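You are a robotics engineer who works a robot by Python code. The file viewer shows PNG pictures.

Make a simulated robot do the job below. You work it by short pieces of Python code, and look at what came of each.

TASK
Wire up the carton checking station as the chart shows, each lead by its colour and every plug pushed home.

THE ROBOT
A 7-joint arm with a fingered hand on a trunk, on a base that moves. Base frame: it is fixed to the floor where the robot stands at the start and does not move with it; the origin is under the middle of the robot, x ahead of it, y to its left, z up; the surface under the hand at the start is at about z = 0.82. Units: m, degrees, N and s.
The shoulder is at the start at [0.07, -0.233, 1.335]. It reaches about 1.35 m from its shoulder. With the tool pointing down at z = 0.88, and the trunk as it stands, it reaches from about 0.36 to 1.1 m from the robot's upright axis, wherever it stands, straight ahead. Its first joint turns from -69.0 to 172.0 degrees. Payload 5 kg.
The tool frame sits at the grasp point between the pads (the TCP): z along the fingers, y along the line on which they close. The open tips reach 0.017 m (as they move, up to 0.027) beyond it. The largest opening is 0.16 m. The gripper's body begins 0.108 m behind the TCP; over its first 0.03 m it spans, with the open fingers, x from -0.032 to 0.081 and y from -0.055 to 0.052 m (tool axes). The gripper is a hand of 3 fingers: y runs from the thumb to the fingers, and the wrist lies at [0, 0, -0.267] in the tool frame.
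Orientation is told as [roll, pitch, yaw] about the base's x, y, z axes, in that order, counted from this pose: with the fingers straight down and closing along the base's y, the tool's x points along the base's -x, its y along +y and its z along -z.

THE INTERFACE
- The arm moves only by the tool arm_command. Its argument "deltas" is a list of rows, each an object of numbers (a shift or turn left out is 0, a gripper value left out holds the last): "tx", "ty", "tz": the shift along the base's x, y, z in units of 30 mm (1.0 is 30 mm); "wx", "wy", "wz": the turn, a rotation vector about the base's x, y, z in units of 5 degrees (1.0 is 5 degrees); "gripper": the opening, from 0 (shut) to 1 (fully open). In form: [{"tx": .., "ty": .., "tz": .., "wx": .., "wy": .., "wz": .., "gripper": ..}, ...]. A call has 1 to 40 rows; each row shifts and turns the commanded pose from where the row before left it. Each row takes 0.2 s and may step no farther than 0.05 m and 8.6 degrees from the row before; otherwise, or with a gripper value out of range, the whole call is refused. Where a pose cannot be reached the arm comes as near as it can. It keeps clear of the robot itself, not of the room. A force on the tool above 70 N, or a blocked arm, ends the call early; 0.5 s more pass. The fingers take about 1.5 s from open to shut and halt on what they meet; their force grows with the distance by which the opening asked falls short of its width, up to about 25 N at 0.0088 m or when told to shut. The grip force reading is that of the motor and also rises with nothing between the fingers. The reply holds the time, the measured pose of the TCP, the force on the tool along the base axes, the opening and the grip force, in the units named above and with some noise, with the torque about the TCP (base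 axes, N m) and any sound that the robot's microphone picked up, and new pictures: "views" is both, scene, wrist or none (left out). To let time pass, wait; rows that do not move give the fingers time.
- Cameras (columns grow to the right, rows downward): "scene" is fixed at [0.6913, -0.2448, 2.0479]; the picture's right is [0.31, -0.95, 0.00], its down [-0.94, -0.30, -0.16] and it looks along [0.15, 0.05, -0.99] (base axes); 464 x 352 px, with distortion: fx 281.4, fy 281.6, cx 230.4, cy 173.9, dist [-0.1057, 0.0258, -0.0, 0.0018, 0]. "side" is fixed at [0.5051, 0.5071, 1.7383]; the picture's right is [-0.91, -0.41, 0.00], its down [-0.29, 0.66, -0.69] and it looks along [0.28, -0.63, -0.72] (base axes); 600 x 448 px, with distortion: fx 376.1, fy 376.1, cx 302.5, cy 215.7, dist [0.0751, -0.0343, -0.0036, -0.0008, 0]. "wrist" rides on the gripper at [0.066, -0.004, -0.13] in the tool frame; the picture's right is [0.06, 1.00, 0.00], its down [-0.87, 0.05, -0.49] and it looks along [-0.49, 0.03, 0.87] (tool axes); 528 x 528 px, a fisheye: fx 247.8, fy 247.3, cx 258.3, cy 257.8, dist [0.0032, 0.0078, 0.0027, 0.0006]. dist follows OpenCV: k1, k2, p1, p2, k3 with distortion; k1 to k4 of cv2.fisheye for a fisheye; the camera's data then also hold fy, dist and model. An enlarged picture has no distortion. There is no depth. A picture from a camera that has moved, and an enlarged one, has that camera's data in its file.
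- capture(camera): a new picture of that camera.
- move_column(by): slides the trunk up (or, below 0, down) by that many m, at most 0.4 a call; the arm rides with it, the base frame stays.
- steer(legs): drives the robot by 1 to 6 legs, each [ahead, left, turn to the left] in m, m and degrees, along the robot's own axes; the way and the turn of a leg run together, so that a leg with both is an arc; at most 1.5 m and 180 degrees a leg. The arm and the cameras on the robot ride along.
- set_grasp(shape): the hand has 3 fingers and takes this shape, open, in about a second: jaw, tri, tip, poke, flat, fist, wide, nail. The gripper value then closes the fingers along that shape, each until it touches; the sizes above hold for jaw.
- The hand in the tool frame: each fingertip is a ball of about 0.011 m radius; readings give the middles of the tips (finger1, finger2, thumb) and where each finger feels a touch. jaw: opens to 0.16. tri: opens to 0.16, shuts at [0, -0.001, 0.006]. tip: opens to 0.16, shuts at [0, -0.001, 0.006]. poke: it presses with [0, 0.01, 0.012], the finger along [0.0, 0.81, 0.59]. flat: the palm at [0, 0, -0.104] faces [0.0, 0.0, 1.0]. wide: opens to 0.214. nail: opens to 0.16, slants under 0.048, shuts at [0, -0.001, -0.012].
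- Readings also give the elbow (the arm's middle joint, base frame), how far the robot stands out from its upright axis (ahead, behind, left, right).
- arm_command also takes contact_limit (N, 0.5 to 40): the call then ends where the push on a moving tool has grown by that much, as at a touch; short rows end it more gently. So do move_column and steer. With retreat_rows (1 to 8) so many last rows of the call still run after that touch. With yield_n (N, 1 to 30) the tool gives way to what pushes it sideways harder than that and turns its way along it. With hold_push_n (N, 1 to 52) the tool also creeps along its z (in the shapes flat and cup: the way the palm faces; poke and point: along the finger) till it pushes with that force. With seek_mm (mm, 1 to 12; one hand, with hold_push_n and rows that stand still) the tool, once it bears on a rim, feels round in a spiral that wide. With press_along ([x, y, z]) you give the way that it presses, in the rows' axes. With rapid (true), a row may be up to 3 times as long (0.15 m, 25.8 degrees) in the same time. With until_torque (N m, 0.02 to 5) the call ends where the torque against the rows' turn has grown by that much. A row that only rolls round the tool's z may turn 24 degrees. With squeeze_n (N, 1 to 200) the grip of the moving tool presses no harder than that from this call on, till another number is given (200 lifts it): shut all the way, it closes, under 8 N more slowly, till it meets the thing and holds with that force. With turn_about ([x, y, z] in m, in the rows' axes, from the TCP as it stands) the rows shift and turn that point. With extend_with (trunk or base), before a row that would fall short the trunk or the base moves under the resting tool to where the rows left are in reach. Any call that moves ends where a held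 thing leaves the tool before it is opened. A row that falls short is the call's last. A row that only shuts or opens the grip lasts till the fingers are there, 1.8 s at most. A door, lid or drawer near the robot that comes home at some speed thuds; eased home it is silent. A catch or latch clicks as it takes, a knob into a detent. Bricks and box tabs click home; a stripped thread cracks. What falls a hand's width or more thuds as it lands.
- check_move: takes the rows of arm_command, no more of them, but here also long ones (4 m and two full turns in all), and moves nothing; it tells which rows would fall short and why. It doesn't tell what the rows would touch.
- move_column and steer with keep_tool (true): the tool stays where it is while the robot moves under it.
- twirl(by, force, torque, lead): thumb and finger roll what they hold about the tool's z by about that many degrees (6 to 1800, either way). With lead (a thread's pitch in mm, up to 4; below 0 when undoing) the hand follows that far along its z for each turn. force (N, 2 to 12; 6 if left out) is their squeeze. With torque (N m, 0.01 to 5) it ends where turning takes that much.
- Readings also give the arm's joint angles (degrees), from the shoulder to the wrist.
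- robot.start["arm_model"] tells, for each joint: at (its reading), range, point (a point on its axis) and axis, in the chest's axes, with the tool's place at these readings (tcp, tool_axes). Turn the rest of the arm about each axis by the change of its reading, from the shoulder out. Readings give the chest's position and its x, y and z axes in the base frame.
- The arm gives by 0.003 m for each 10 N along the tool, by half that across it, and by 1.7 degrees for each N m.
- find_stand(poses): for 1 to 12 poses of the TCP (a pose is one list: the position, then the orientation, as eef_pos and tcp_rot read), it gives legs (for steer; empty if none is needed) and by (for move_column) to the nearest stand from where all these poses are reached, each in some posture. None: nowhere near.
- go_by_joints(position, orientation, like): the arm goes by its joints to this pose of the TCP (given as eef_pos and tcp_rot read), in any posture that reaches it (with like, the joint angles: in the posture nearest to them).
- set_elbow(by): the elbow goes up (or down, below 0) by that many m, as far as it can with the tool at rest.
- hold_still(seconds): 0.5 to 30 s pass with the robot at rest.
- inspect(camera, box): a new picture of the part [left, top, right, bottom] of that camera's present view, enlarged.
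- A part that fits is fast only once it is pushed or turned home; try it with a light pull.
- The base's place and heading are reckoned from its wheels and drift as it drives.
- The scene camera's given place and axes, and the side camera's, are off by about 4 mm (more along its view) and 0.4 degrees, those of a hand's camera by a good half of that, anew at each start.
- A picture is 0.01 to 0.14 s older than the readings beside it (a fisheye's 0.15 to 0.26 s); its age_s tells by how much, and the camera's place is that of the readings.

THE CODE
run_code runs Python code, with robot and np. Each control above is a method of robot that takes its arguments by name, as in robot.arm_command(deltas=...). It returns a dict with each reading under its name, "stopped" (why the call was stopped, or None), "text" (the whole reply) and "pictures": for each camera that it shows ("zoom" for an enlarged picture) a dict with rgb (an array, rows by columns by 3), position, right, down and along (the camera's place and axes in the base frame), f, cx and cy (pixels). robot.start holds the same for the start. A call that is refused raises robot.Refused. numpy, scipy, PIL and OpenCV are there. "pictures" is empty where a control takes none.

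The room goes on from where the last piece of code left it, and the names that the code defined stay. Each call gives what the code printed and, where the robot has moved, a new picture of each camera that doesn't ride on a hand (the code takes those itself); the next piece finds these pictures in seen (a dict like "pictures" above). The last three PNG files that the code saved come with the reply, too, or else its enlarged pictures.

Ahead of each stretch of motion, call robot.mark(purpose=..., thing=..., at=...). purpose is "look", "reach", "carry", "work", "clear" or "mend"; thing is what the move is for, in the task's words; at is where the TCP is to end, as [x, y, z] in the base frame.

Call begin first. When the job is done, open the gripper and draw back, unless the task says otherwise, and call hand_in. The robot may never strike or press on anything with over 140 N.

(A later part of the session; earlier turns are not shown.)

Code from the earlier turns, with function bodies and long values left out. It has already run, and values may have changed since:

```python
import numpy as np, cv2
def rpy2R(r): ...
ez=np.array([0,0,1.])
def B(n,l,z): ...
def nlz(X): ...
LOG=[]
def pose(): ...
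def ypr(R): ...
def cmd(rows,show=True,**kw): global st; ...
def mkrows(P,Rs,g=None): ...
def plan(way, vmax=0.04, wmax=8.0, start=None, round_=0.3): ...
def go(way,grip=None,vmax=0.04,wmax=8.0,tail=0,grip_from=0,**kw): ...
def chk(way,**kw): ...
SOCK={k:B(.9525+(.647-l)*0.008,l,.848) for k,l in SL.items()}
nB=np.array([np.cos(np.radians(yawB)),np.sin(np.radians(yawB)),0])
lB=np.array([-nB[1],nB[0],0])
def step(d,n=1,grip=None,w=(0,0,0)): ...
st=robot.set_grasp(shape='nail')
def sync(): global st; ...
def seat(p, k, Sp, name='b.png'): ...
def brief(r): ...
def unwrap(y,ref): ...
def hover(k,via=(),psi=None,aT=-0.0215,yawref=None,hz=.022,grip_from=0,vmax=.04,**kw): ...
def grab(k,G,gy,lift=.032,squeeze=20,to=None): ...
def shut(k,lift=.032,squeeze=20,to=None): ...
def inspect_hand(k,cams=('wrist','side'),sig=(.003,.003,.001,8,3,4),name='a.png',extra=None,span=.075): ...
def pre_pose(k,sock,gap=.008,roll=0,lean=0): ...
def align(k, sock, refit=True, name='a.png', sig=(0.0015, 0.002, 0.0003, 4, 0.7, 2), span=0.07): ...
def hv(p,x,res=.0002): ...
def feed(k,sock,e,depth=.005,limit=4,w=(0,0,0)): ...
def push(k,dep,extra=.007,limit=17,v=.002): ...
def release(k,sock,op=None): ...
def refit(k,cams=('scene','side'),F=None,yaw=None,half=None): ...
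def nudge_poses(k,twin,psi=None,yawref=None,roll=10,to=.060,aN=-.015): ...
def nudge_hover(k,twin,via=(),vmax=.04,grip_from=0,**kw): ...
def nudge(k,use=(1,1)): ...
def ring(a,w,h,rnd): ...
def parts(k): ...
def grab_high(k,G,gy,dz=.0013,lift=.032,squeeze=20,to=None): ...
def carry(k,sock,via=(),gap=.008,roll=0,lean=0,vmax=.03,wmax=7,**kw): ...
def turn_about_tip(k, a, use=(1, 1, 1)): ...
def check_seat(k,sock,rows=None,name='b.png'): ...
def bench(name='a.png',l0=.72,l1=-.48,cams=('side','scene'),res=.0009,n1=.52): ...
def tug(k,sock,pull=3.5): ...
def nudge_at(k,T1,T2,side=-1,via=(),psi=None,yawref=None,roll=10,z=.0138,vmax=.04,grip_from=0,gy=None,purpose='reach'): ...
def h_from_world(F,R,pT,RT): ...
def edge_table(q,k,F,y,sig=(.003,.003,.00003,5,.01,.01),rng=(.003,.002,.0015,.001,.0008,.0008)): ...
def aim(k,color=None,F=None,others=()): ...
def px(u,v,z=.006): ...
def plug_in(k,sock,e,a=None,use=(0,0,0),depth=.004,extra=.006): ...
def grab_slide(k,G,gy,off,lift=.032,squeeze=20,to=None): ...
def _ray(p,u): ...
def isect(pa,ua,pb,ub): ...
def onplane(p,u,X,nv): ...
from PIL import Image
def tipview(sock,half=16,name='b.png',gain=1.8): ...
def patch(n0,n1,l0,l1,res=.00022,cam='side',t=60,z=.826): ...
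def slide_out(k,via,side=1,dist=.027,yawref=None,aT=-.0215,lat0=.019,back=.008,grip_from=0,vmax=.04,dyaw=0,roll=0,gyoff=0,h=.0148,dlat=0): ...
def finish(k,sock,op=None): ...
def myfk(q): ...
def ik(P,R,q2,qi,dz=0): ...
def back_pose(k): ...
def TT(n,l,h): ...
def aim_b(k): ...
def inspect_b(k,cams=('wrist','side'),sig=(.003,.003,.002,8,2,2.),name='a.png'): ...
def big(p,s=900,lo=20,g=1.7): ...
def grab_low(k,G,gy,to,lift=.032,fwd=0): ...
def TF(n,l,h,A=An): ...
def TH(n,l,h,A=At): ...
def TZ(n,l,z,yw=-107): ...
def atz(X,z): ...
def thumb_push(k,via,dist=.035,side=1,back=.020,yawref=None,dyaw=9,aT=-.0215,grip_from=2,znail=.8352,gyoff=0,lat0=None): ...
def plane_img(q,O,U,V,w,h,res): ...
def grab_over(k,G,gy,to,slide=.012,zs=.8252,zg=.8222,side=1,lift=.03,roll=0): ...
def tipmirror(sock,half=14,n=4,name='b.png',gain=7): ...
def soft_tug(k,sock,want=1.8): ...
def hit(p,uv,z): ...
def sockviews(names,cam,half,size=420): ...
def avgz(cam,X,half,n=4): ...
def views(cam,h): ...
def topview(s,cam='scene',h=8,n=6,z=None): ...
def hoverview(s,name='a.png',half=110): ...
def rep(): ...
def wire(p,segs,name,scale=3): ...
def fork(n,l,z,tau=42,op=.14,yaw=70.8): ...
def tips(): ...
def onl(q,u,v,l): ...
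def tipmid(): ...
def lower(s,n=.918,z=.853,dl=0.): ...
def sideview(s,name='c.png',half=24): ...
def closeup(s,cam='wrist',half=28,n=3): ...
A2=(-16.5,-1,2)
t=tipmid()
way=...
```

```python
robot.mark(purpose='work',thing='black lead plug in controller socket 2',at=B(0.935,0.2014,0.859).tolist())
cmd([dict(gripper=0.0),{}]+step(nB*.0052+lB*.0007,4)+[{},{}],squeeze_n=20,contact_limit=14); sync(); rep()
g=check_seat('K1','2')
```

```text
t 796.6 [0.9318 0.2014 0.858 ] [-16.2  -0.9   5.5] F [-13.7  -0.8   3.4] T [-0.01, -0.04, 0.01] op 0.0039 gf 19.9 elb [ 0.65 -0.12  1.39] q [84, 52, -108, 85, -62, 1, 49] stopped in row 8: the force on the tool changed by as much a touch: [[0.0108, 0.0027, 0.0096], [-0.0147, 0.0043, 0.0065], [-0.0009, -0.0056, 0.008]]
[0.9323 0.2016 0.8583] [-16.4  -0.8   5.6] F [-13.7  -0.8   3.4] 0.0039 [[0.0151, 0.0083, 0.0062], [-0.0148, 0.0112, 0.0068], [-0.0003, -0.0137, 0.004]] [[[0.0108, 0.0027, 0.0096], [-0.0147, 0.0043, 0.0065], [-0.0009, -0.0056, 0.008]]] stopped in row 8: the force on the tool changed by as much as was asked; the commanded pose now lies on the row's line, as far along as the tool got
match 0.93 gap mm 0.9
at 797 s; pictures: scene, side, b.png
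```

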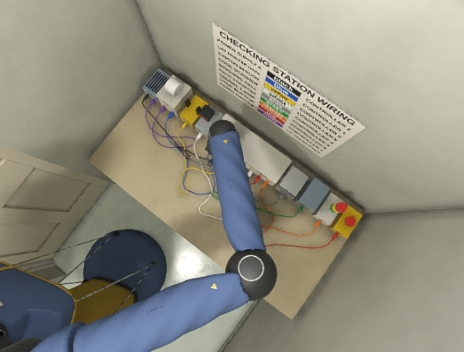

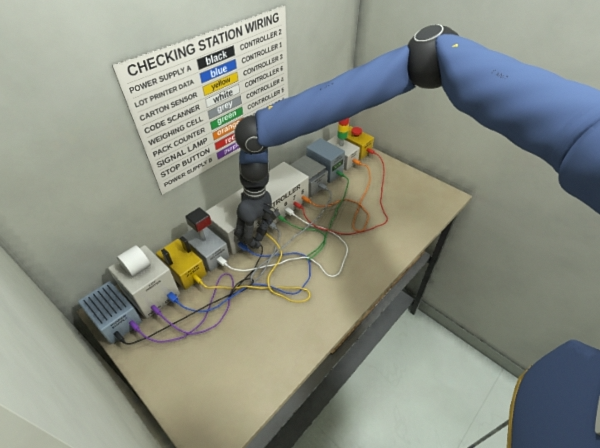

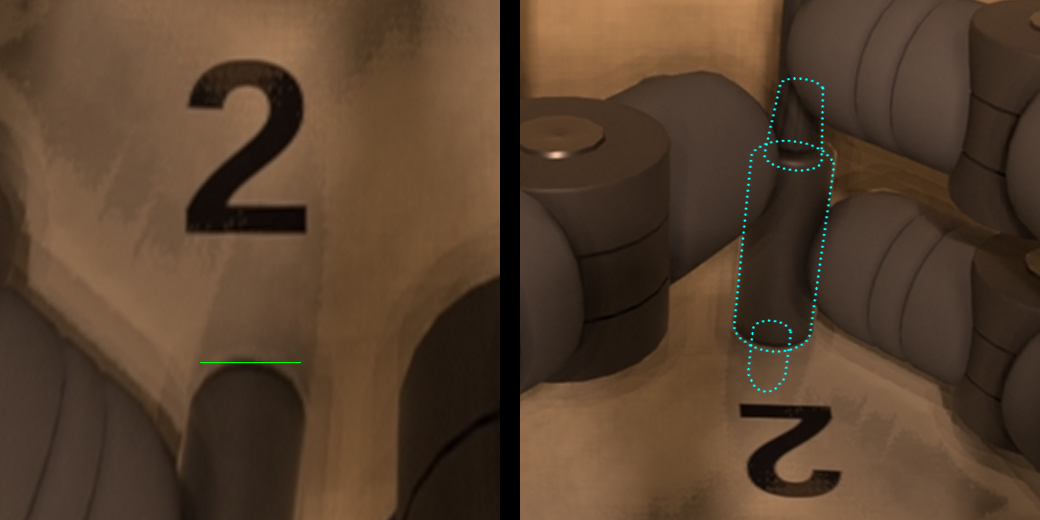

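```python
p=avgz('wrist',SOCK['2']+ez*.004,18,6); a=p['rgb'].astype(float); lo,hi=np.percentile(a,[0.5,99.5]); a=np.clip((a-lo)/(hi-lo),0,1)**.8*255
Image.fromarray(a.astype(np.uint8)).resize((800,800),Image.LANCZOS).save('a.png')
Image.fromarray(closeup('2','side',10,5)).save('b.png')
```

```text
at 797 s; pictures: a.png, b.png
```

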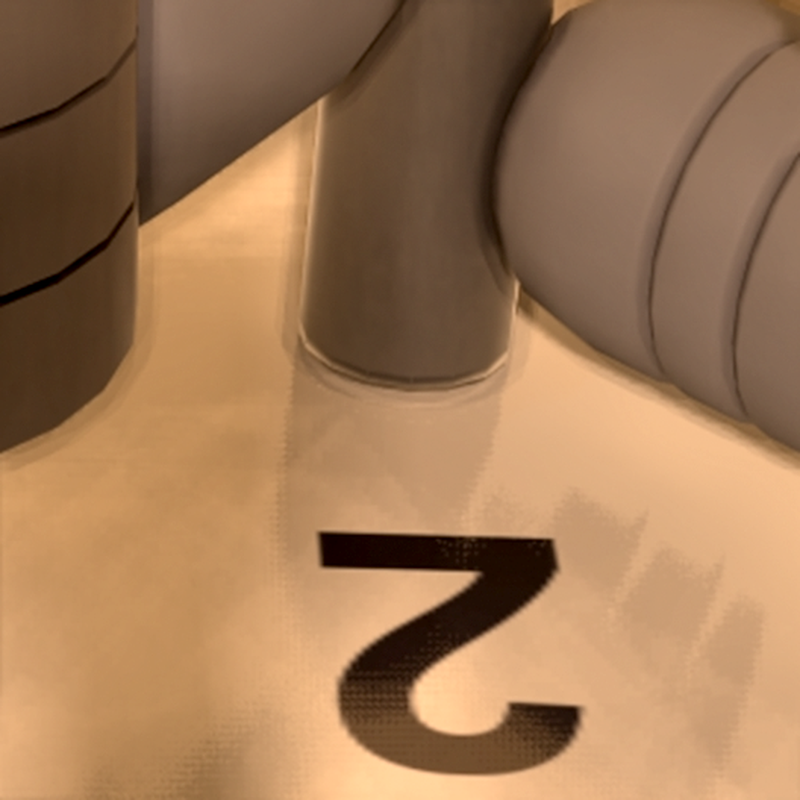

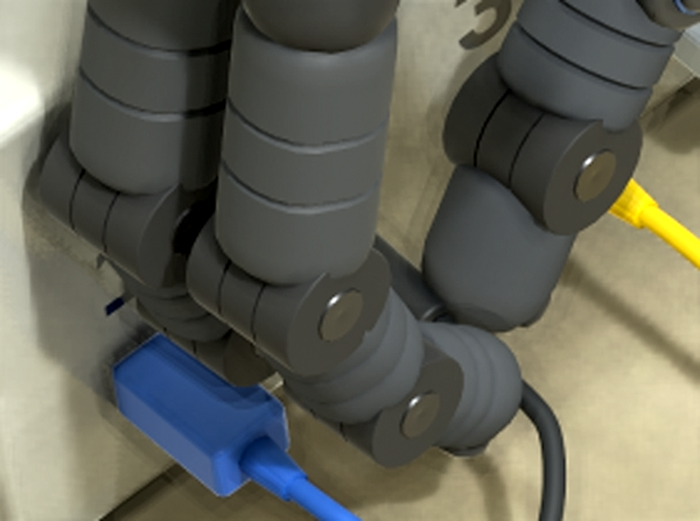

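```python
cmd(step(nB*.0006+ez*.0022,2)+[{},{}],contact_limit=8); sync(); rep()
g=check_seat('K1','2')
def joint(s,name='a.png'):
    p=avgz('wrist',SOCK[s]+ez*.004,18,6); a=p['rgb'].astype(float); lo,hi=np.percentile(a,[0.5,99.5]); a=np.clip((a-lo)/(hi-lo),0,1)**.8*255
    Image.fromarray(a.astype(np.uint8)).resize((800,800),Image.LANCZOS).save(name)
joint('2')
```

```text
t 797.5 [0.9319 0.2013 0.8587] [-16.4  -0.7   5.5] F [-5.3  0.4  0.4] T [0.02, 0.05, 0.03] op 0.0039 gf 19.9 elb [ 0.65 -0.12  1.39] q [84, 52, -108, 84, -62, 1, 49]  touch: [[0.0097, 0.0018, 0.0095], [-0.0148, 0.0043, 0.007], [-0.0004, -0.0061, 0.0071]]
[0.9325 0.2016 0.8592] [-16.4  -0.7   5.6] F [-5.3  0.4  0.4] 0.0039 [[0.0151, 0.0083, 0.0062], [-0.0148, 0.0112, 0.0068], [-0.0003, -0.0137, 0.004]] [[[0.0097, 0.0018, 0.0095], [-0.0148, 0.0043, 0.007], [-0.0004, -0.0061, 0.0071]]] None
match 0.93 gap mm 0.8
at 798 s; pictures: scene, side, b.png, a.png
```

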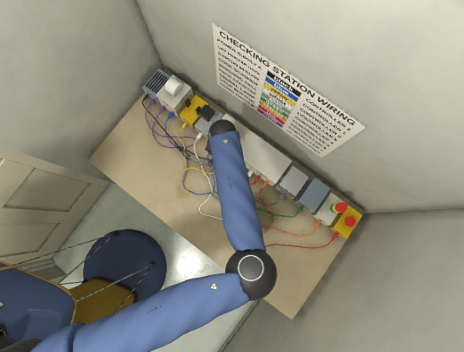

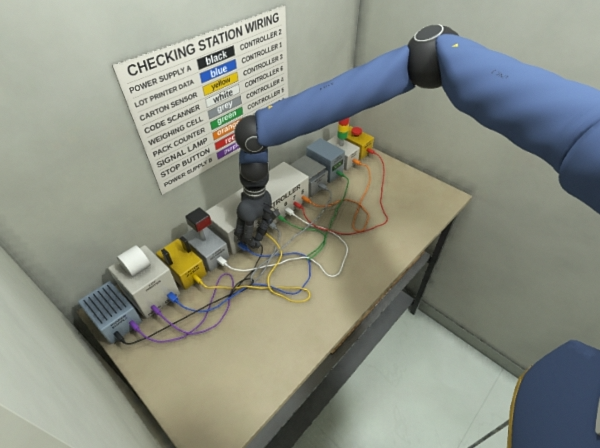

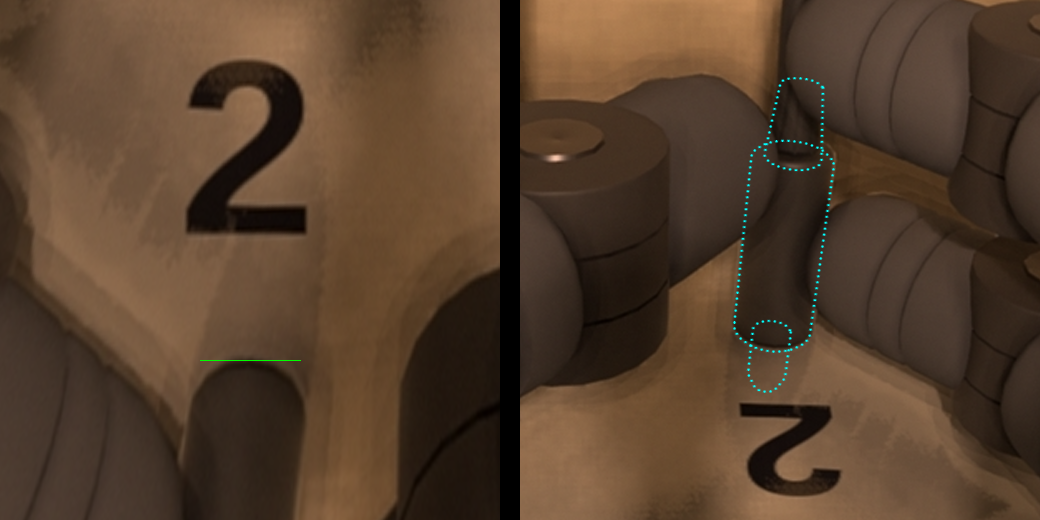

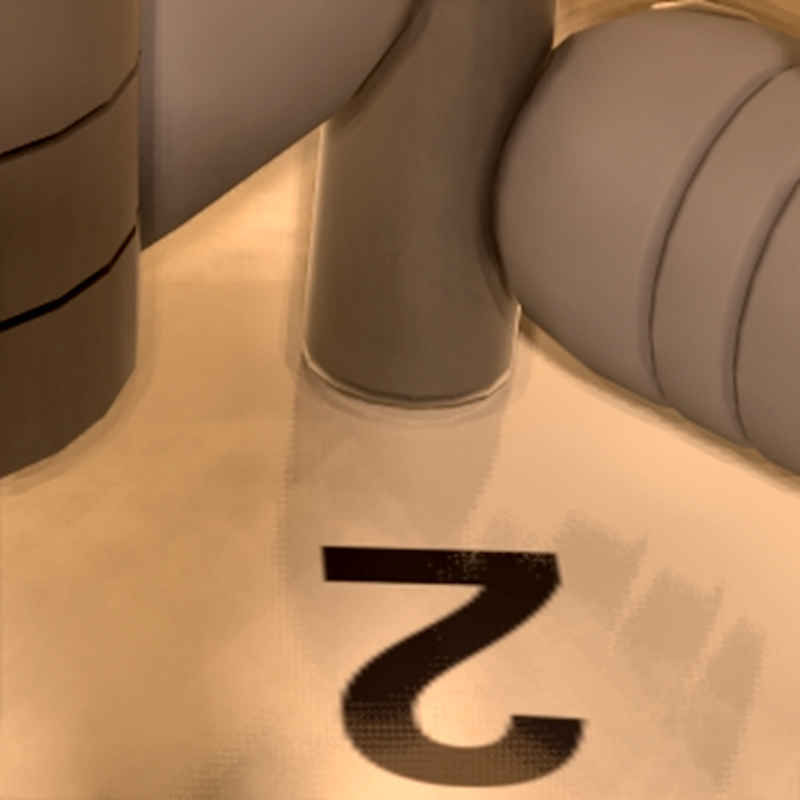

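```python
cmd(step(nB*.003+ez*.0005,3)+[{},{}],contact_limit=13); sync(); rep()
g=check_seat('K1','2'); joint('2')
```

```text
t 798.7 [0.9332 0.2004 0.8589] [-16.2  -0.6   5.5] F [-8.8  0.8 -0.2] T [0.06, 0.08, 0.03] op 0.0039 gf 19.9 elb [ 0.65 -0.12  1.39] q [84, 52, -108, 84, -63, 1, 49]  touch: [[0.0116, 0.0015, 0.0099], [-0.0151, 0.0048, 0.0074], [-0.0013, -0.0059, 0.0085]]
[0.9336 0.2007 0.8595] [-16.3  -0.5   5.5] F [-8.8  0.8 -0.2] 0.0039 [[0.0151, 0.0083, 0.0062], [-0.0148, 0.0112, 0.0068], [-0.0003, -0.0137, 0.004]] [[[0.0116, 0.0015, 0.0099], [-0.0151, 0.0048, 0.0074], [-0.0013, -0.0059, 0.0085]]] None
match 0.93 gap mm 0.4
at 799 s; pictures: scene, side, b.png, a.png
```

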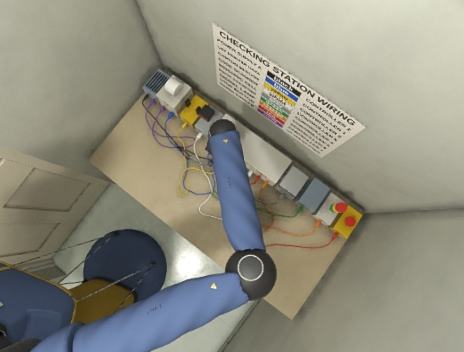

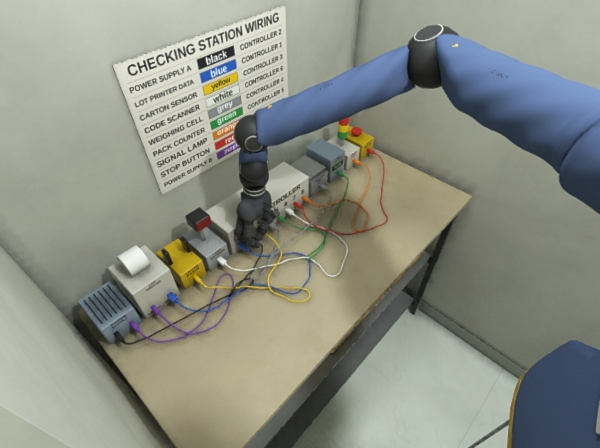

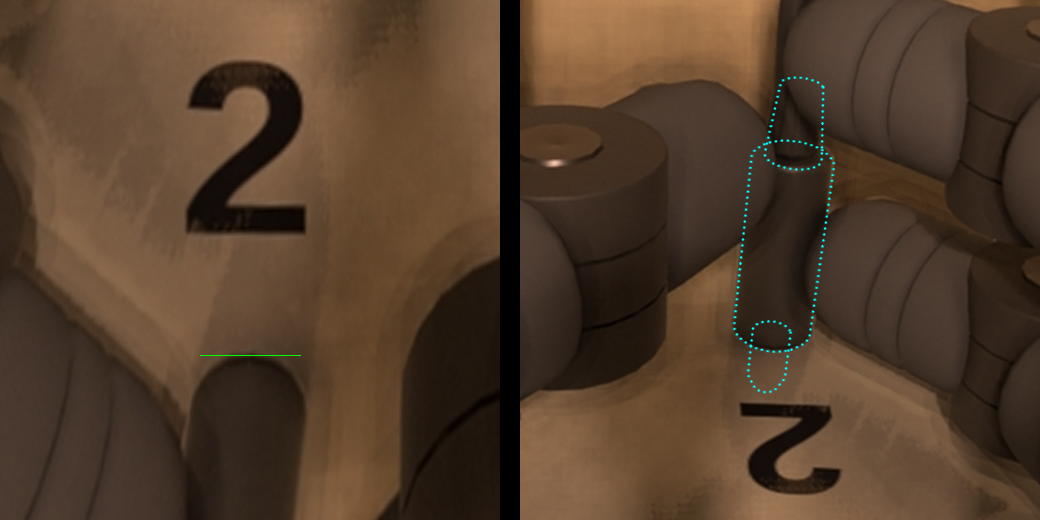

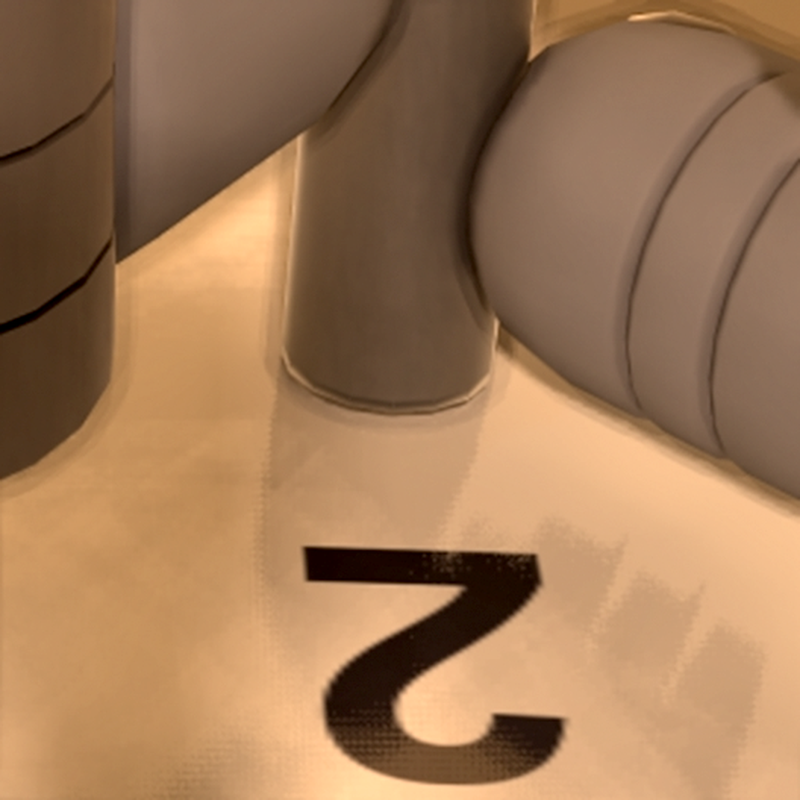

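```python
cmd(step(nB*.002+lB*.0005,2)+[{},{}],contact_limit=10); sync(); rep()
g=check_seat('K1','2')
```

```text
t 799.8 [0.9338 0.2024 0.8598] [-16.2  -0.4   5.4] F [-14.3  -0.4   2.2] T [0.01, 0.14, -0.08] op 0.0039 gf 19.9 elb [ 0.66 -0.11  1.39] q [84, 52, -108, 84, -63, 2, 49]  touch: [[0.0111, 0.0015, 0.01], [-0.0156, 0.0043, 0.0077], [-0.0009, -0.0061, 0.0079]]
[0.9338 0.2024 0.8601] [-16.4  -0.4   5.5] F [-14.3  -0.4   2.2] 0.0039 [[0.0151, 0.0083, 0.0062], [-0.0148, 0.0112, 0.0068], [-0.0003, -0.0137, 0.004]] [[[0.0111, 0.0015, 0.01], [-0.0156, 0.0043, 0.0077], [-0.0009, -0.0061, 0.0079]]] None
match 0.93 gap mm 0.6
at 800 s; pictures: scene, side, b.png
```

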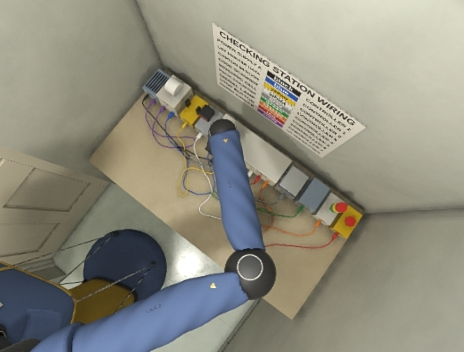

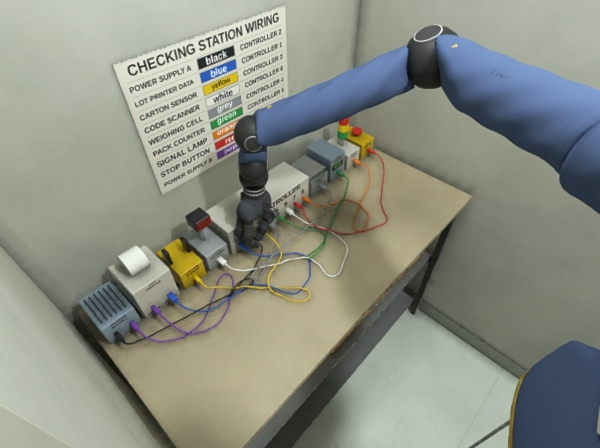

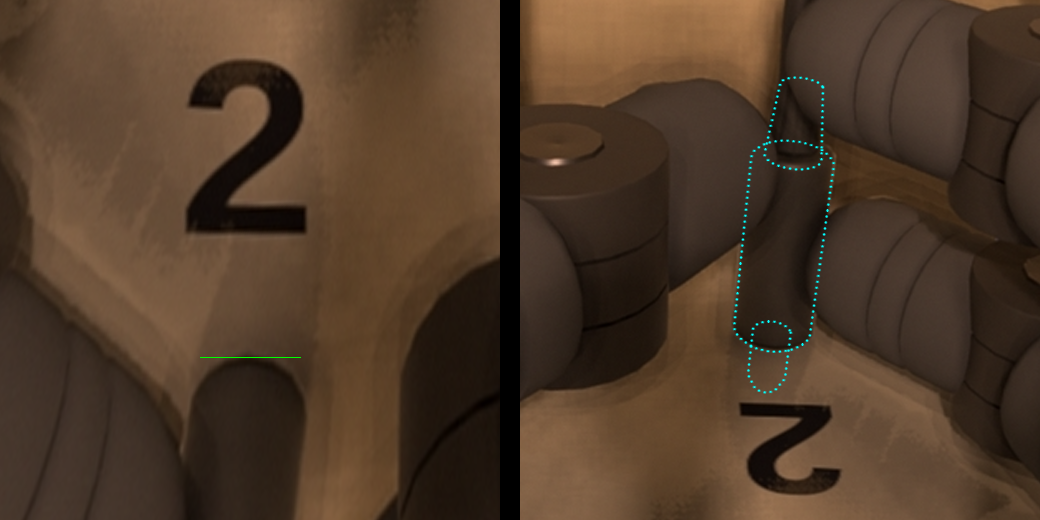

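```python
cmd(step(-nB*.003,2)+[{}]); rep()
robot.mark(purpose='clear',thing='black lead plug in controller socket 2',at=B(0.932,0.2014,0.895).tolist())
cmd([dict(gripper=.0095/.16)],squeeze_n=200); sync(); rep()
ASL=(-15.5,-1,1); P,R=pose()
way=[(P+ez*.022-nB*.0005,tuple(ypr(R))),(B(0.915,0.19,0.915),(-16,-1,3)),(B(0.885,-0.05,0.935),(-16,-1,1)),(B(0.905,-0.29,0.915),ASL),(B(0.929,-0.3181,0.895),ASL),(B(0.931,-0.3181,0.880),ASL)]
chk(way)
print([ (i,nlz(np.array(L_[2]['elbow'])).round(3),L_[2]['robot x, y, heading']) for i,L_ in enumerate(LOG) if L_ and abs(nlz(np.array(L_[2]['eef_pos']))[1]+.318)<.1][::6], st['robot x, y, heading'], nlz(np.array(st['elbow'])))
print(robot.check_move(deltas=mkrows(*plan(way)) if False else step(B(0.931,-0.3181,0.90)-P,14))['text'])
```

```text
t 800.5 [0.9335 0.2023 0.8601] [-16.3  -0.5   5.5] F [-9.  -0.5  0.9] T [0.0, 0.08, 0.0] op 0.0039 gf 19.5 elb [ 0.66 -0.11  1.39] q [84, 52, -108, 84, -63, 1, 49]  touch: [[0.0116, 0.0015, 0.0102], [-0.0156, 0.004, 0.008], [-0.0005, -0.0054, 0.008]]
[0.9335 0.2023 0.8601] [-16.3  -0.5   5.5] F [-9.  -0.5  0.9] 0.0039 [[0.0151, 0.0083, 0.0062], [-0.0148, 0.0112, 0.0068], [-0.0003, -0.0137, 0.004]] [[[0.0116, 0.0015, 0.0102], [-0.0156, 0.004, 0.008], [-0.0005, -0.0054, 0.008]]] None
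t 802.4 [0.9327 0.2022 0.8602] [-16.3  -0.5   5.5] F [-0.2  0.4  0.6] T [0.02, -0.02, 0.04] op 0.009 gf 0.1 elb [ 0.66 -0.12  1.39] q [84, 52, -108, 84, -63, 1, 49]  touch: [-, [-0.0161, 0.0244, 0.0061], -]
[0.9332 0.2017 0.86  ] [-16.4  -0.4   5.5] F [-0.2  0.4  0.6] 0.009 [[0.0152, 0.015, 0.008], [-0.0145, 0.0144, 0.006], [0.0006, -0.0172, 0.0047]] [[None, [-0.0161, 0.0244, 0.0061], None]] None
17 rows; every row is in reach
[(1, array([ 0.438, -0.33 ,  1.449]), [0.1437, 0.3353, -0.1]), (11, array([ 0.444, -0.328,  1.424]), [0.1437, 0.3353, -0.1]), (18, array([ 0.489, -0.3  ,  1.414]), [0.1437, 0.3353, -0.0]), (27, array([ 0.521, -0.275,  1.41 ]), [0.1437, 0.3353, -0.0]), (33, array([ 0.554, -0.247,  1.401]), [0.1437, 0.3353, -0.0]), (41, array([ 0.549, -0.252,  1.403]), [0.1438, 0.3352, -0.0]), (47, array([ 0.536, -0.262,  1.402]), [0.1437, 0.3352, -0.0]), (53, array([ 0.42 , -0.339,  1.408]), [0.1437, 0.3353, -0.0]), (240, array([ 0.512, -0.284,  1.378]), [0.1437, 0.3353, -0.0]), (248, array([ 0.386, -0.358,  1.415]), [0.1437, 0.3353, -0.0]), (276, array([ 0.352, -0.367,  1.435]), [0.1437, 0.3353, -0.0]), (282, array([ 0.508, -0.277,  1.345]), [0.1437, 0.3353, -0.0]), (288, array([ 0.539, -0.253,  1.335]), [0.1437, 0.3353, -0.0])] [0.1437, 0.3353, -0.0] [ 0.6578 -0.1165  1.393 ]
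every row is in reach
fingertips at the last pose, as now bent (base frame): [[0.767, -0.588, 0.896], [0.796, -0.597, 0.897], [0.773, -0.623, 0.895]]
at 802 s; pictures: scene, side
```

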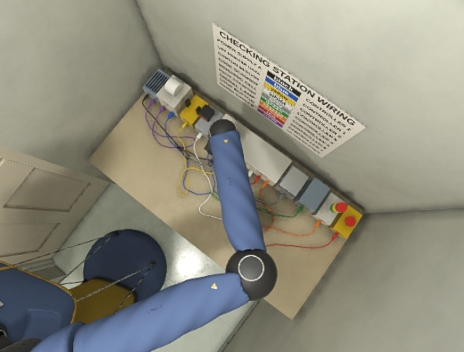

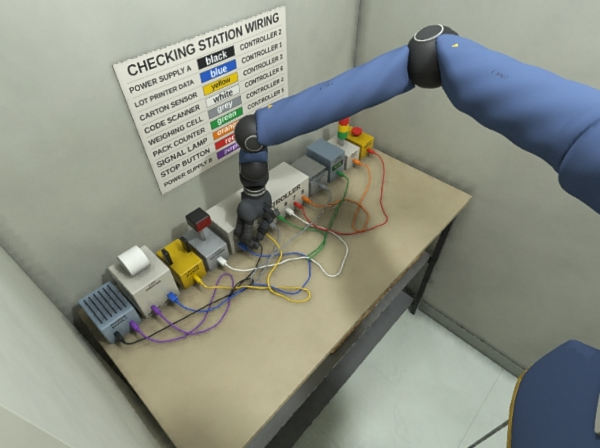

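```python
last=None
for i,L_ in enumerate(LOG):
    if not L_: continue
    e=L_[2]; P=nlz(np.array(e['eef_pos'])); y=ypr(rpy2R(e['tcp_rot']))
    if P[0]>0.9 and P[1]<0.26 and abs(y[0]+15)<8 and (last is None or abs(P[1]-last)>.02):
        last=P[1]; print(i,P.round(3),y.round(0),nlz(np.array(e['elbow'])).round(3),np.round(e['joint angles']),e['chest position'][2])
print(nlz(np.array(st['elbow'])).round(3),st['joint angles'],st['chest position'])
```

```text
27 [ 0.902 -0.318  0.849] [-13.   1.  -0.] [ 0.521 -0.275  1.41 ] [  90.   73. -122.   62.  -62.   14.    5.] 1.4298
55 [ 0.914 -0.038  0.845] [-12.   1.   0.] [ 0.58  -0.218  1.401] [  87.   65. -114.   82.  -64.    3.   29.] 1.428
83 [0.919 0.202 0.848] [-15.  -1.  -0.] [ 0.665 -0.101  1.38 ] [  84.   50. -108.   86.  -67.   -4.   51.] 1.4353
113 [0.918 0.24  0.849] [-16.   3.  -3.] [ 0.688 -0.044  1.383] [  84.   44. -109.   82.  -71.   -1.   54.] 1.4346
134 [0.921 0.04  0.846] [-13.   0.   3.] [ 0.604 -0.191  1.397] [  83.   62. -109.   83.  -64.    2.   35.] 1.4406
192 [0.924 0.124 0.846] [-12.   1.   1.] [ 0.639 -0.141  1.393] [  84.   55. -110.   84.  -65.    0.   41.] 1.4387
221 [0.916 0.082 0.85 ] [-18.  -1.  -0.] [ 0.61  -0.178  1.364] [ 78.  60. -99.  86. -70.  -6.  44.] 1.4328
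236 [ 0.914 -0.224  0.851] [-19.  -5.   0.] [ 0.492 -0.296  1.386] [ 74.  77. -97.  75. -62.   1.  18.] 1.4341
253 [0.901 0.002 0.848] [-19.   2.   0.] [ 0.573 -0.217  1.345] [ 71.  65. -90.  83. -74.  -5.  36.] 1.4323
282 [ 0.904 -0.41   0.846] [-12.   4. -20.] [ 0.508 -0.277  1.345] [ 64.  73. -85.  57. -71. -16.  -5.] 1.4305
312 [0.91  0.163 0.847] [-18.  -1.   1.] [ 0.652 -0.122  1.418] [  91.   53. -120.   89.  -59.    0.   54.] 1.4296
372 [ 0.913 -0.126  0.846] [-14.  -1.   0.] [ 0.538 -0.257  1.392] [  81.   71. -106.   79.  -64.    1.   22.] 1.4369
397 [0.928 0.198 0.88 ] [-16.  -1.  -0.] [ 0.674 -0.087  1.447] [  94.   48. -122.   88.  -61.    2.   56.] 1.4368
[ 0.658 -0.116  1.393] [84.0, 52.1, -107.8, 84.5, -62.7, 1.3, 48.8] [0.1479, 0.3239, 1.4408]
at 802 s; pictures: none, as the robot has not moved
```

```python
robot.mark(purpose='mend',thing='orange lead plug in signal lamp',at=B(0.933,-0.3181,0.8585).tolist())
go(way,grip=.019,grip_from=2,tail=3); sync(); rep(); print(nlz(np.array(st['elbow'])))
p=hoverview('SL',half=90)
Image.fromarray(np.hstack([topview(s) for s in ['A','1','2','3']])).save('b.png')
```

```text
t 806.6 [ 0.9342 -0.3182  0.8816] [-15.6  -1.6   1.1] F [ 0.1 -0.1 -0.1] T [0.0, 0.05, -0.01] op 0.0179 gf 0.0 elb [ 0.52 -0.28  1.41] q [88, 74, -116, 60, -64, 14, 5] 
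[ 0.9344 -0.3178  0.8817] [-15.7  -1.6   1.1] F [ 0.1 -0.1 -0.1] 0.0179 [[0.015, 0.02, 0.0061], [-0.0148, 0.0204, 0.0057], [0.0002, -0.0211, 0.0048]] [] None
[ 0.5184 -0.276   1.4107]
at 807 s; pictures: scene, side, a.png, b.png
```

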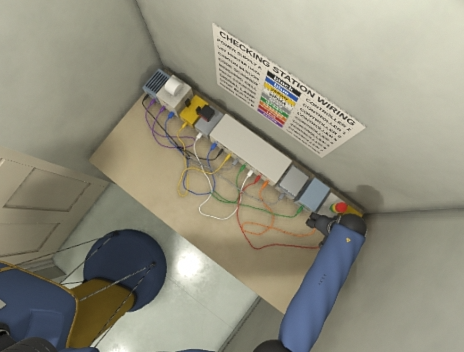

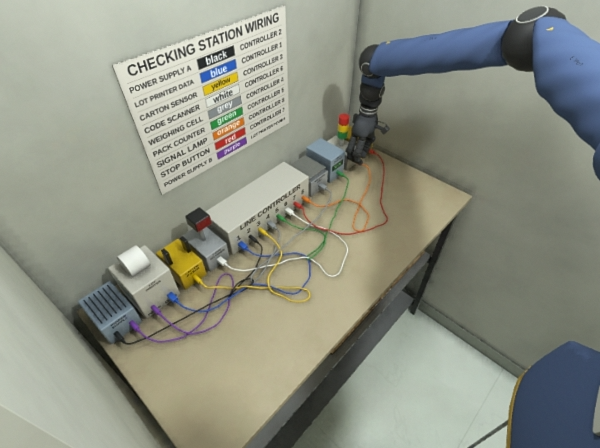

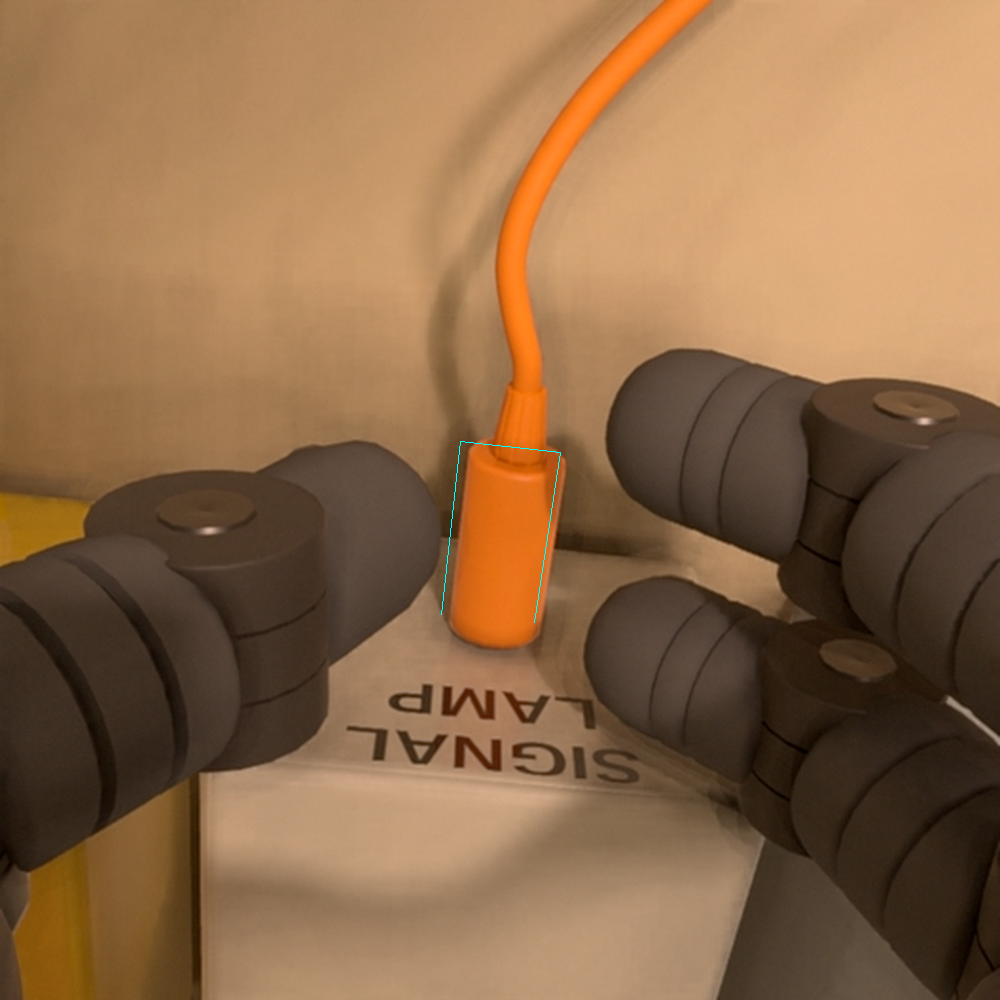

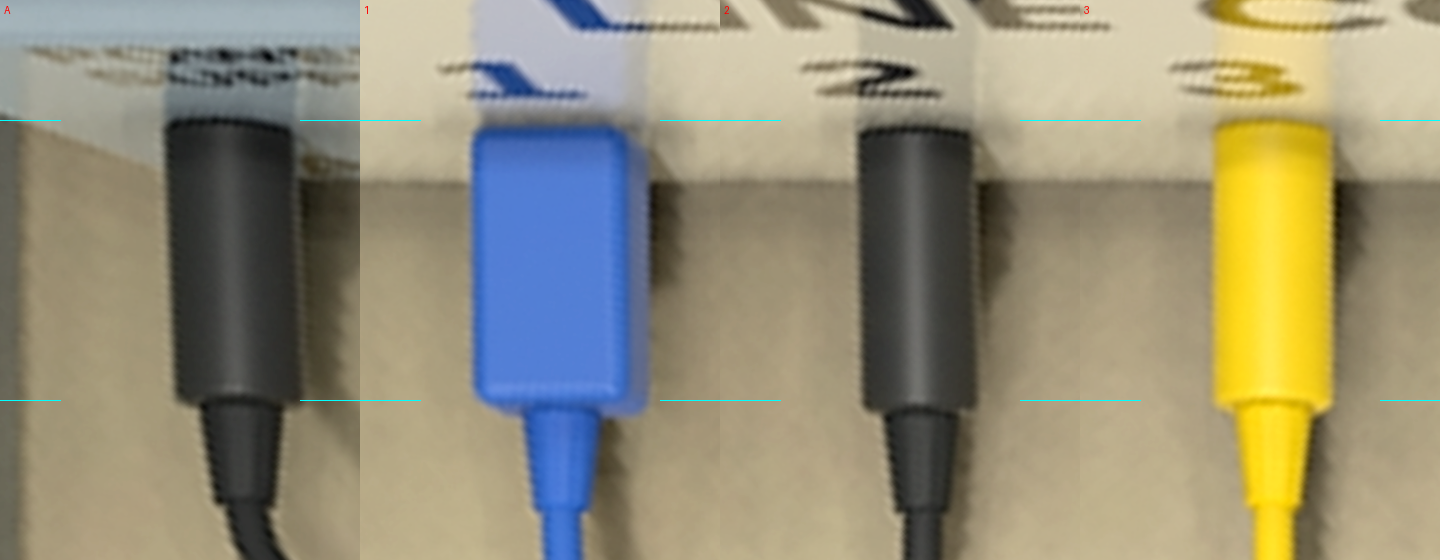

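```python
cmd(step(lB*.0012-nB*.0008-ez*.012,3,w=-lB*(-.5))+step(-ez*.0115,4)+[{},{}],contact_limit=4); sync(); rep()
Pn=nlz(pose()[0])
if not st['stopped'] and 0.931<Pn[0]<0.9358 and abs(Pn[1]+.317)<.002 and Pn[2]<.8605:
    cmd([dict(gripper=0.0),{},{}],squeeze_n=8); sync(); rep()
p=hoverview('SL',half=90)
Image.fromarray(np.hstack([topview(s) for s in ['A','B','PP','2']])).save('b.png')
```

```text
t 808.5 [ 0.9349 -0.3173  0.8577] [-15.5  -1.    0.8] F [ 0.2  0.1 -0.1] T [-0.02, 0.03, 0.0] op 0.0179 gf 0.0 elb [ 0.53 -0.27  1.4 ] q [85, 72, -115, 58, -62, 15, 5] 
[ 0.9342 -0.3181  0.8576] [-15.6  -1.    0.9] F [ 0.2  0.1 -0.1] 0.0179 [[0.015, 0.02, 0.0061], [-0.0148, 0.0204, 0.0057], [0.0002, -0.0211, 0.0048]] [] None
t 809.9 [ 0.9346 -0.3172  0.8573] [-15.5  -1.1   0.7] F [-0.   0.1  0.3] T [0.0, -0.02, 0.04] op 0.0072 gf 8.2 elb [ 0.53 -0.27  1.4 ] q [85, 72, -115, 58, -62, 15, 5]  touch: [[0.0112, 0.0029, 0.0057], [-0.0148, 0.0064, 0.0058], [-0.0008, -0.0074, 0.0044]]
[ 0.934  -0.318   0.8572] [-15.5  -1.    0.9] F [-0.   0.1  0.3] 0.0072 [[0.0149, 0.0115, 0.0055], [-0.0147, 0.0143, 0.0061], [0.0001, -0.0162, 0.0047]] [[[0.0112, 0.0029, 0.0057], [-0.0148, 0.0064, 0.0058], [-0.0008, -0.0074, 0.0044]]] None
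at 810 s; pictures: scene, side, a.png, b.png
```

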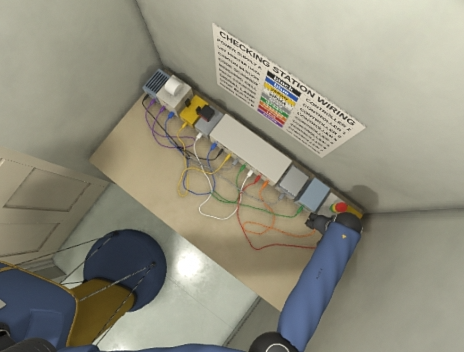

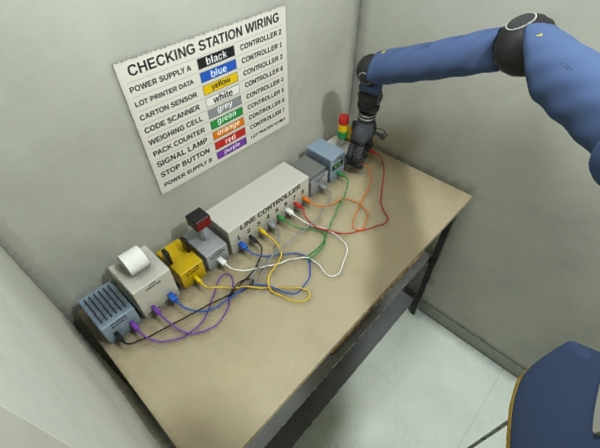

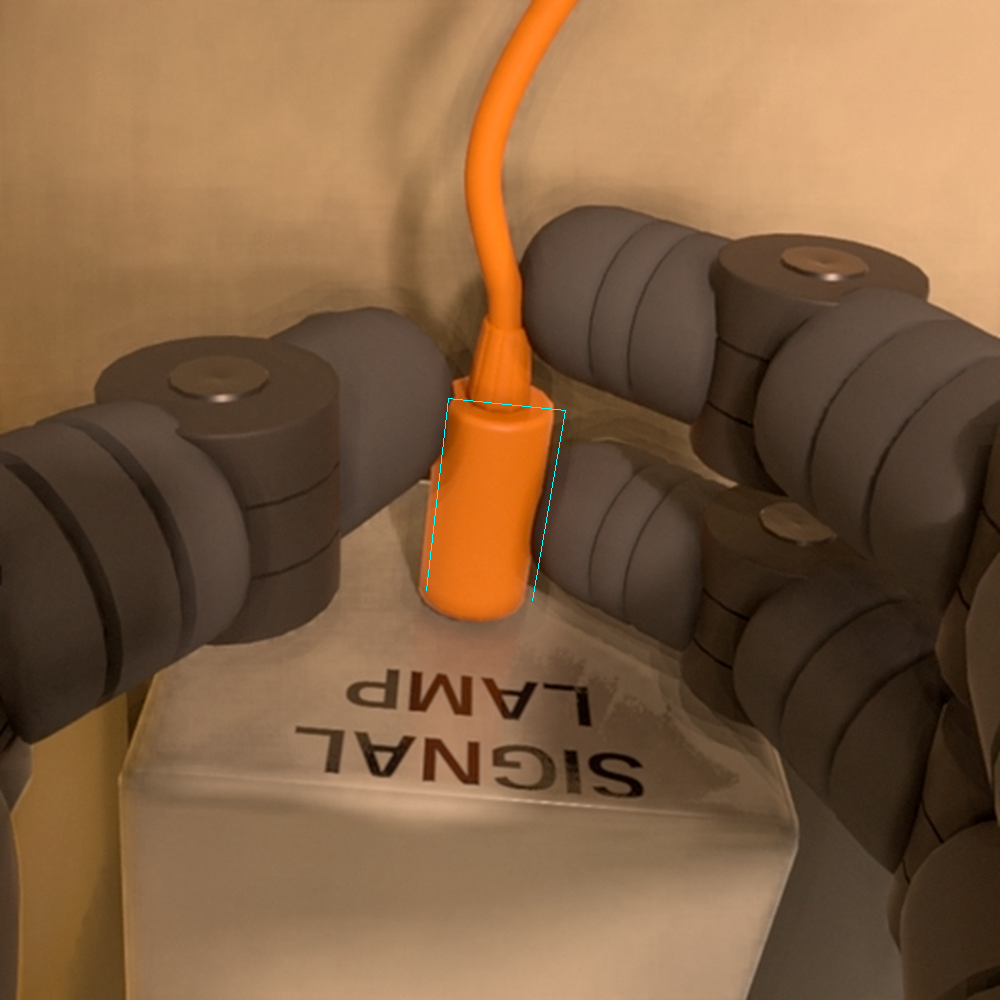

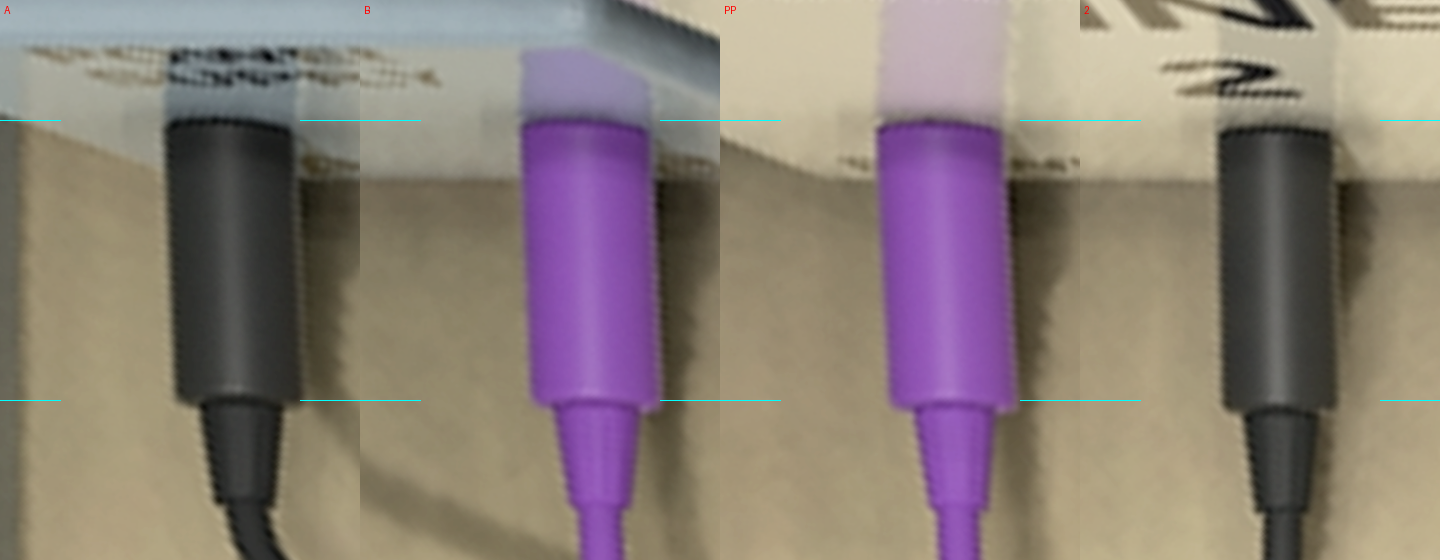

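```python
g0=check_seat('O1','SL',name='c.png')
robot.mark(purpose='work',thing='orange lead plug in signal lamp',at=B(0.9355,-0.318,0.8575).tolist())
cmd([dict(gripper=0.0),{}]+step(nB*.0055+ez*.0008,5)+[{},{}],squeeze_n=21,contact_limit=16); sync(); rep()
g=check_seat('O1','SL'); joint('SL')
```

```text
match 0.84 gap mm 1.1
t 811.9 [ 0.9359 -0.3179  0.8565] [-15.4  -0.8   1. ] F [-11.7  -0.7  -0.1] T [0.06, 0.05, -0.03] op 0.0061 gf 21.0 elb [ 0.54 -0.26  1.4 ] q [85, 71, -115, 56, -62, 15, 5]  touch: [[0.0119, 0.0037, 0.0033], [-0.0149, 0.0062, 0.0047], [-0.0013, -0.0068, 0.0038]]
[ 0.9353 -0.3177  0.8571] [-15.6  -0.8   1.1] F [-11.7  -0.7  -0.1] 0.0061 [[0.0149, 0.0115, 0.0055], [-0.0147, 0.0143, 0.0061], [0.0005, -0.016, 0.0049]] [[[0.0119, 0.0037, 0.0033], [-0.0149, 0.0062, 0.0047], [-0.0013, -0.0068, 0.0038]]] None
match 0.84 gap mm -0.0
at 812 s; pictures: scene, side, c.png, b.png, a.png
```

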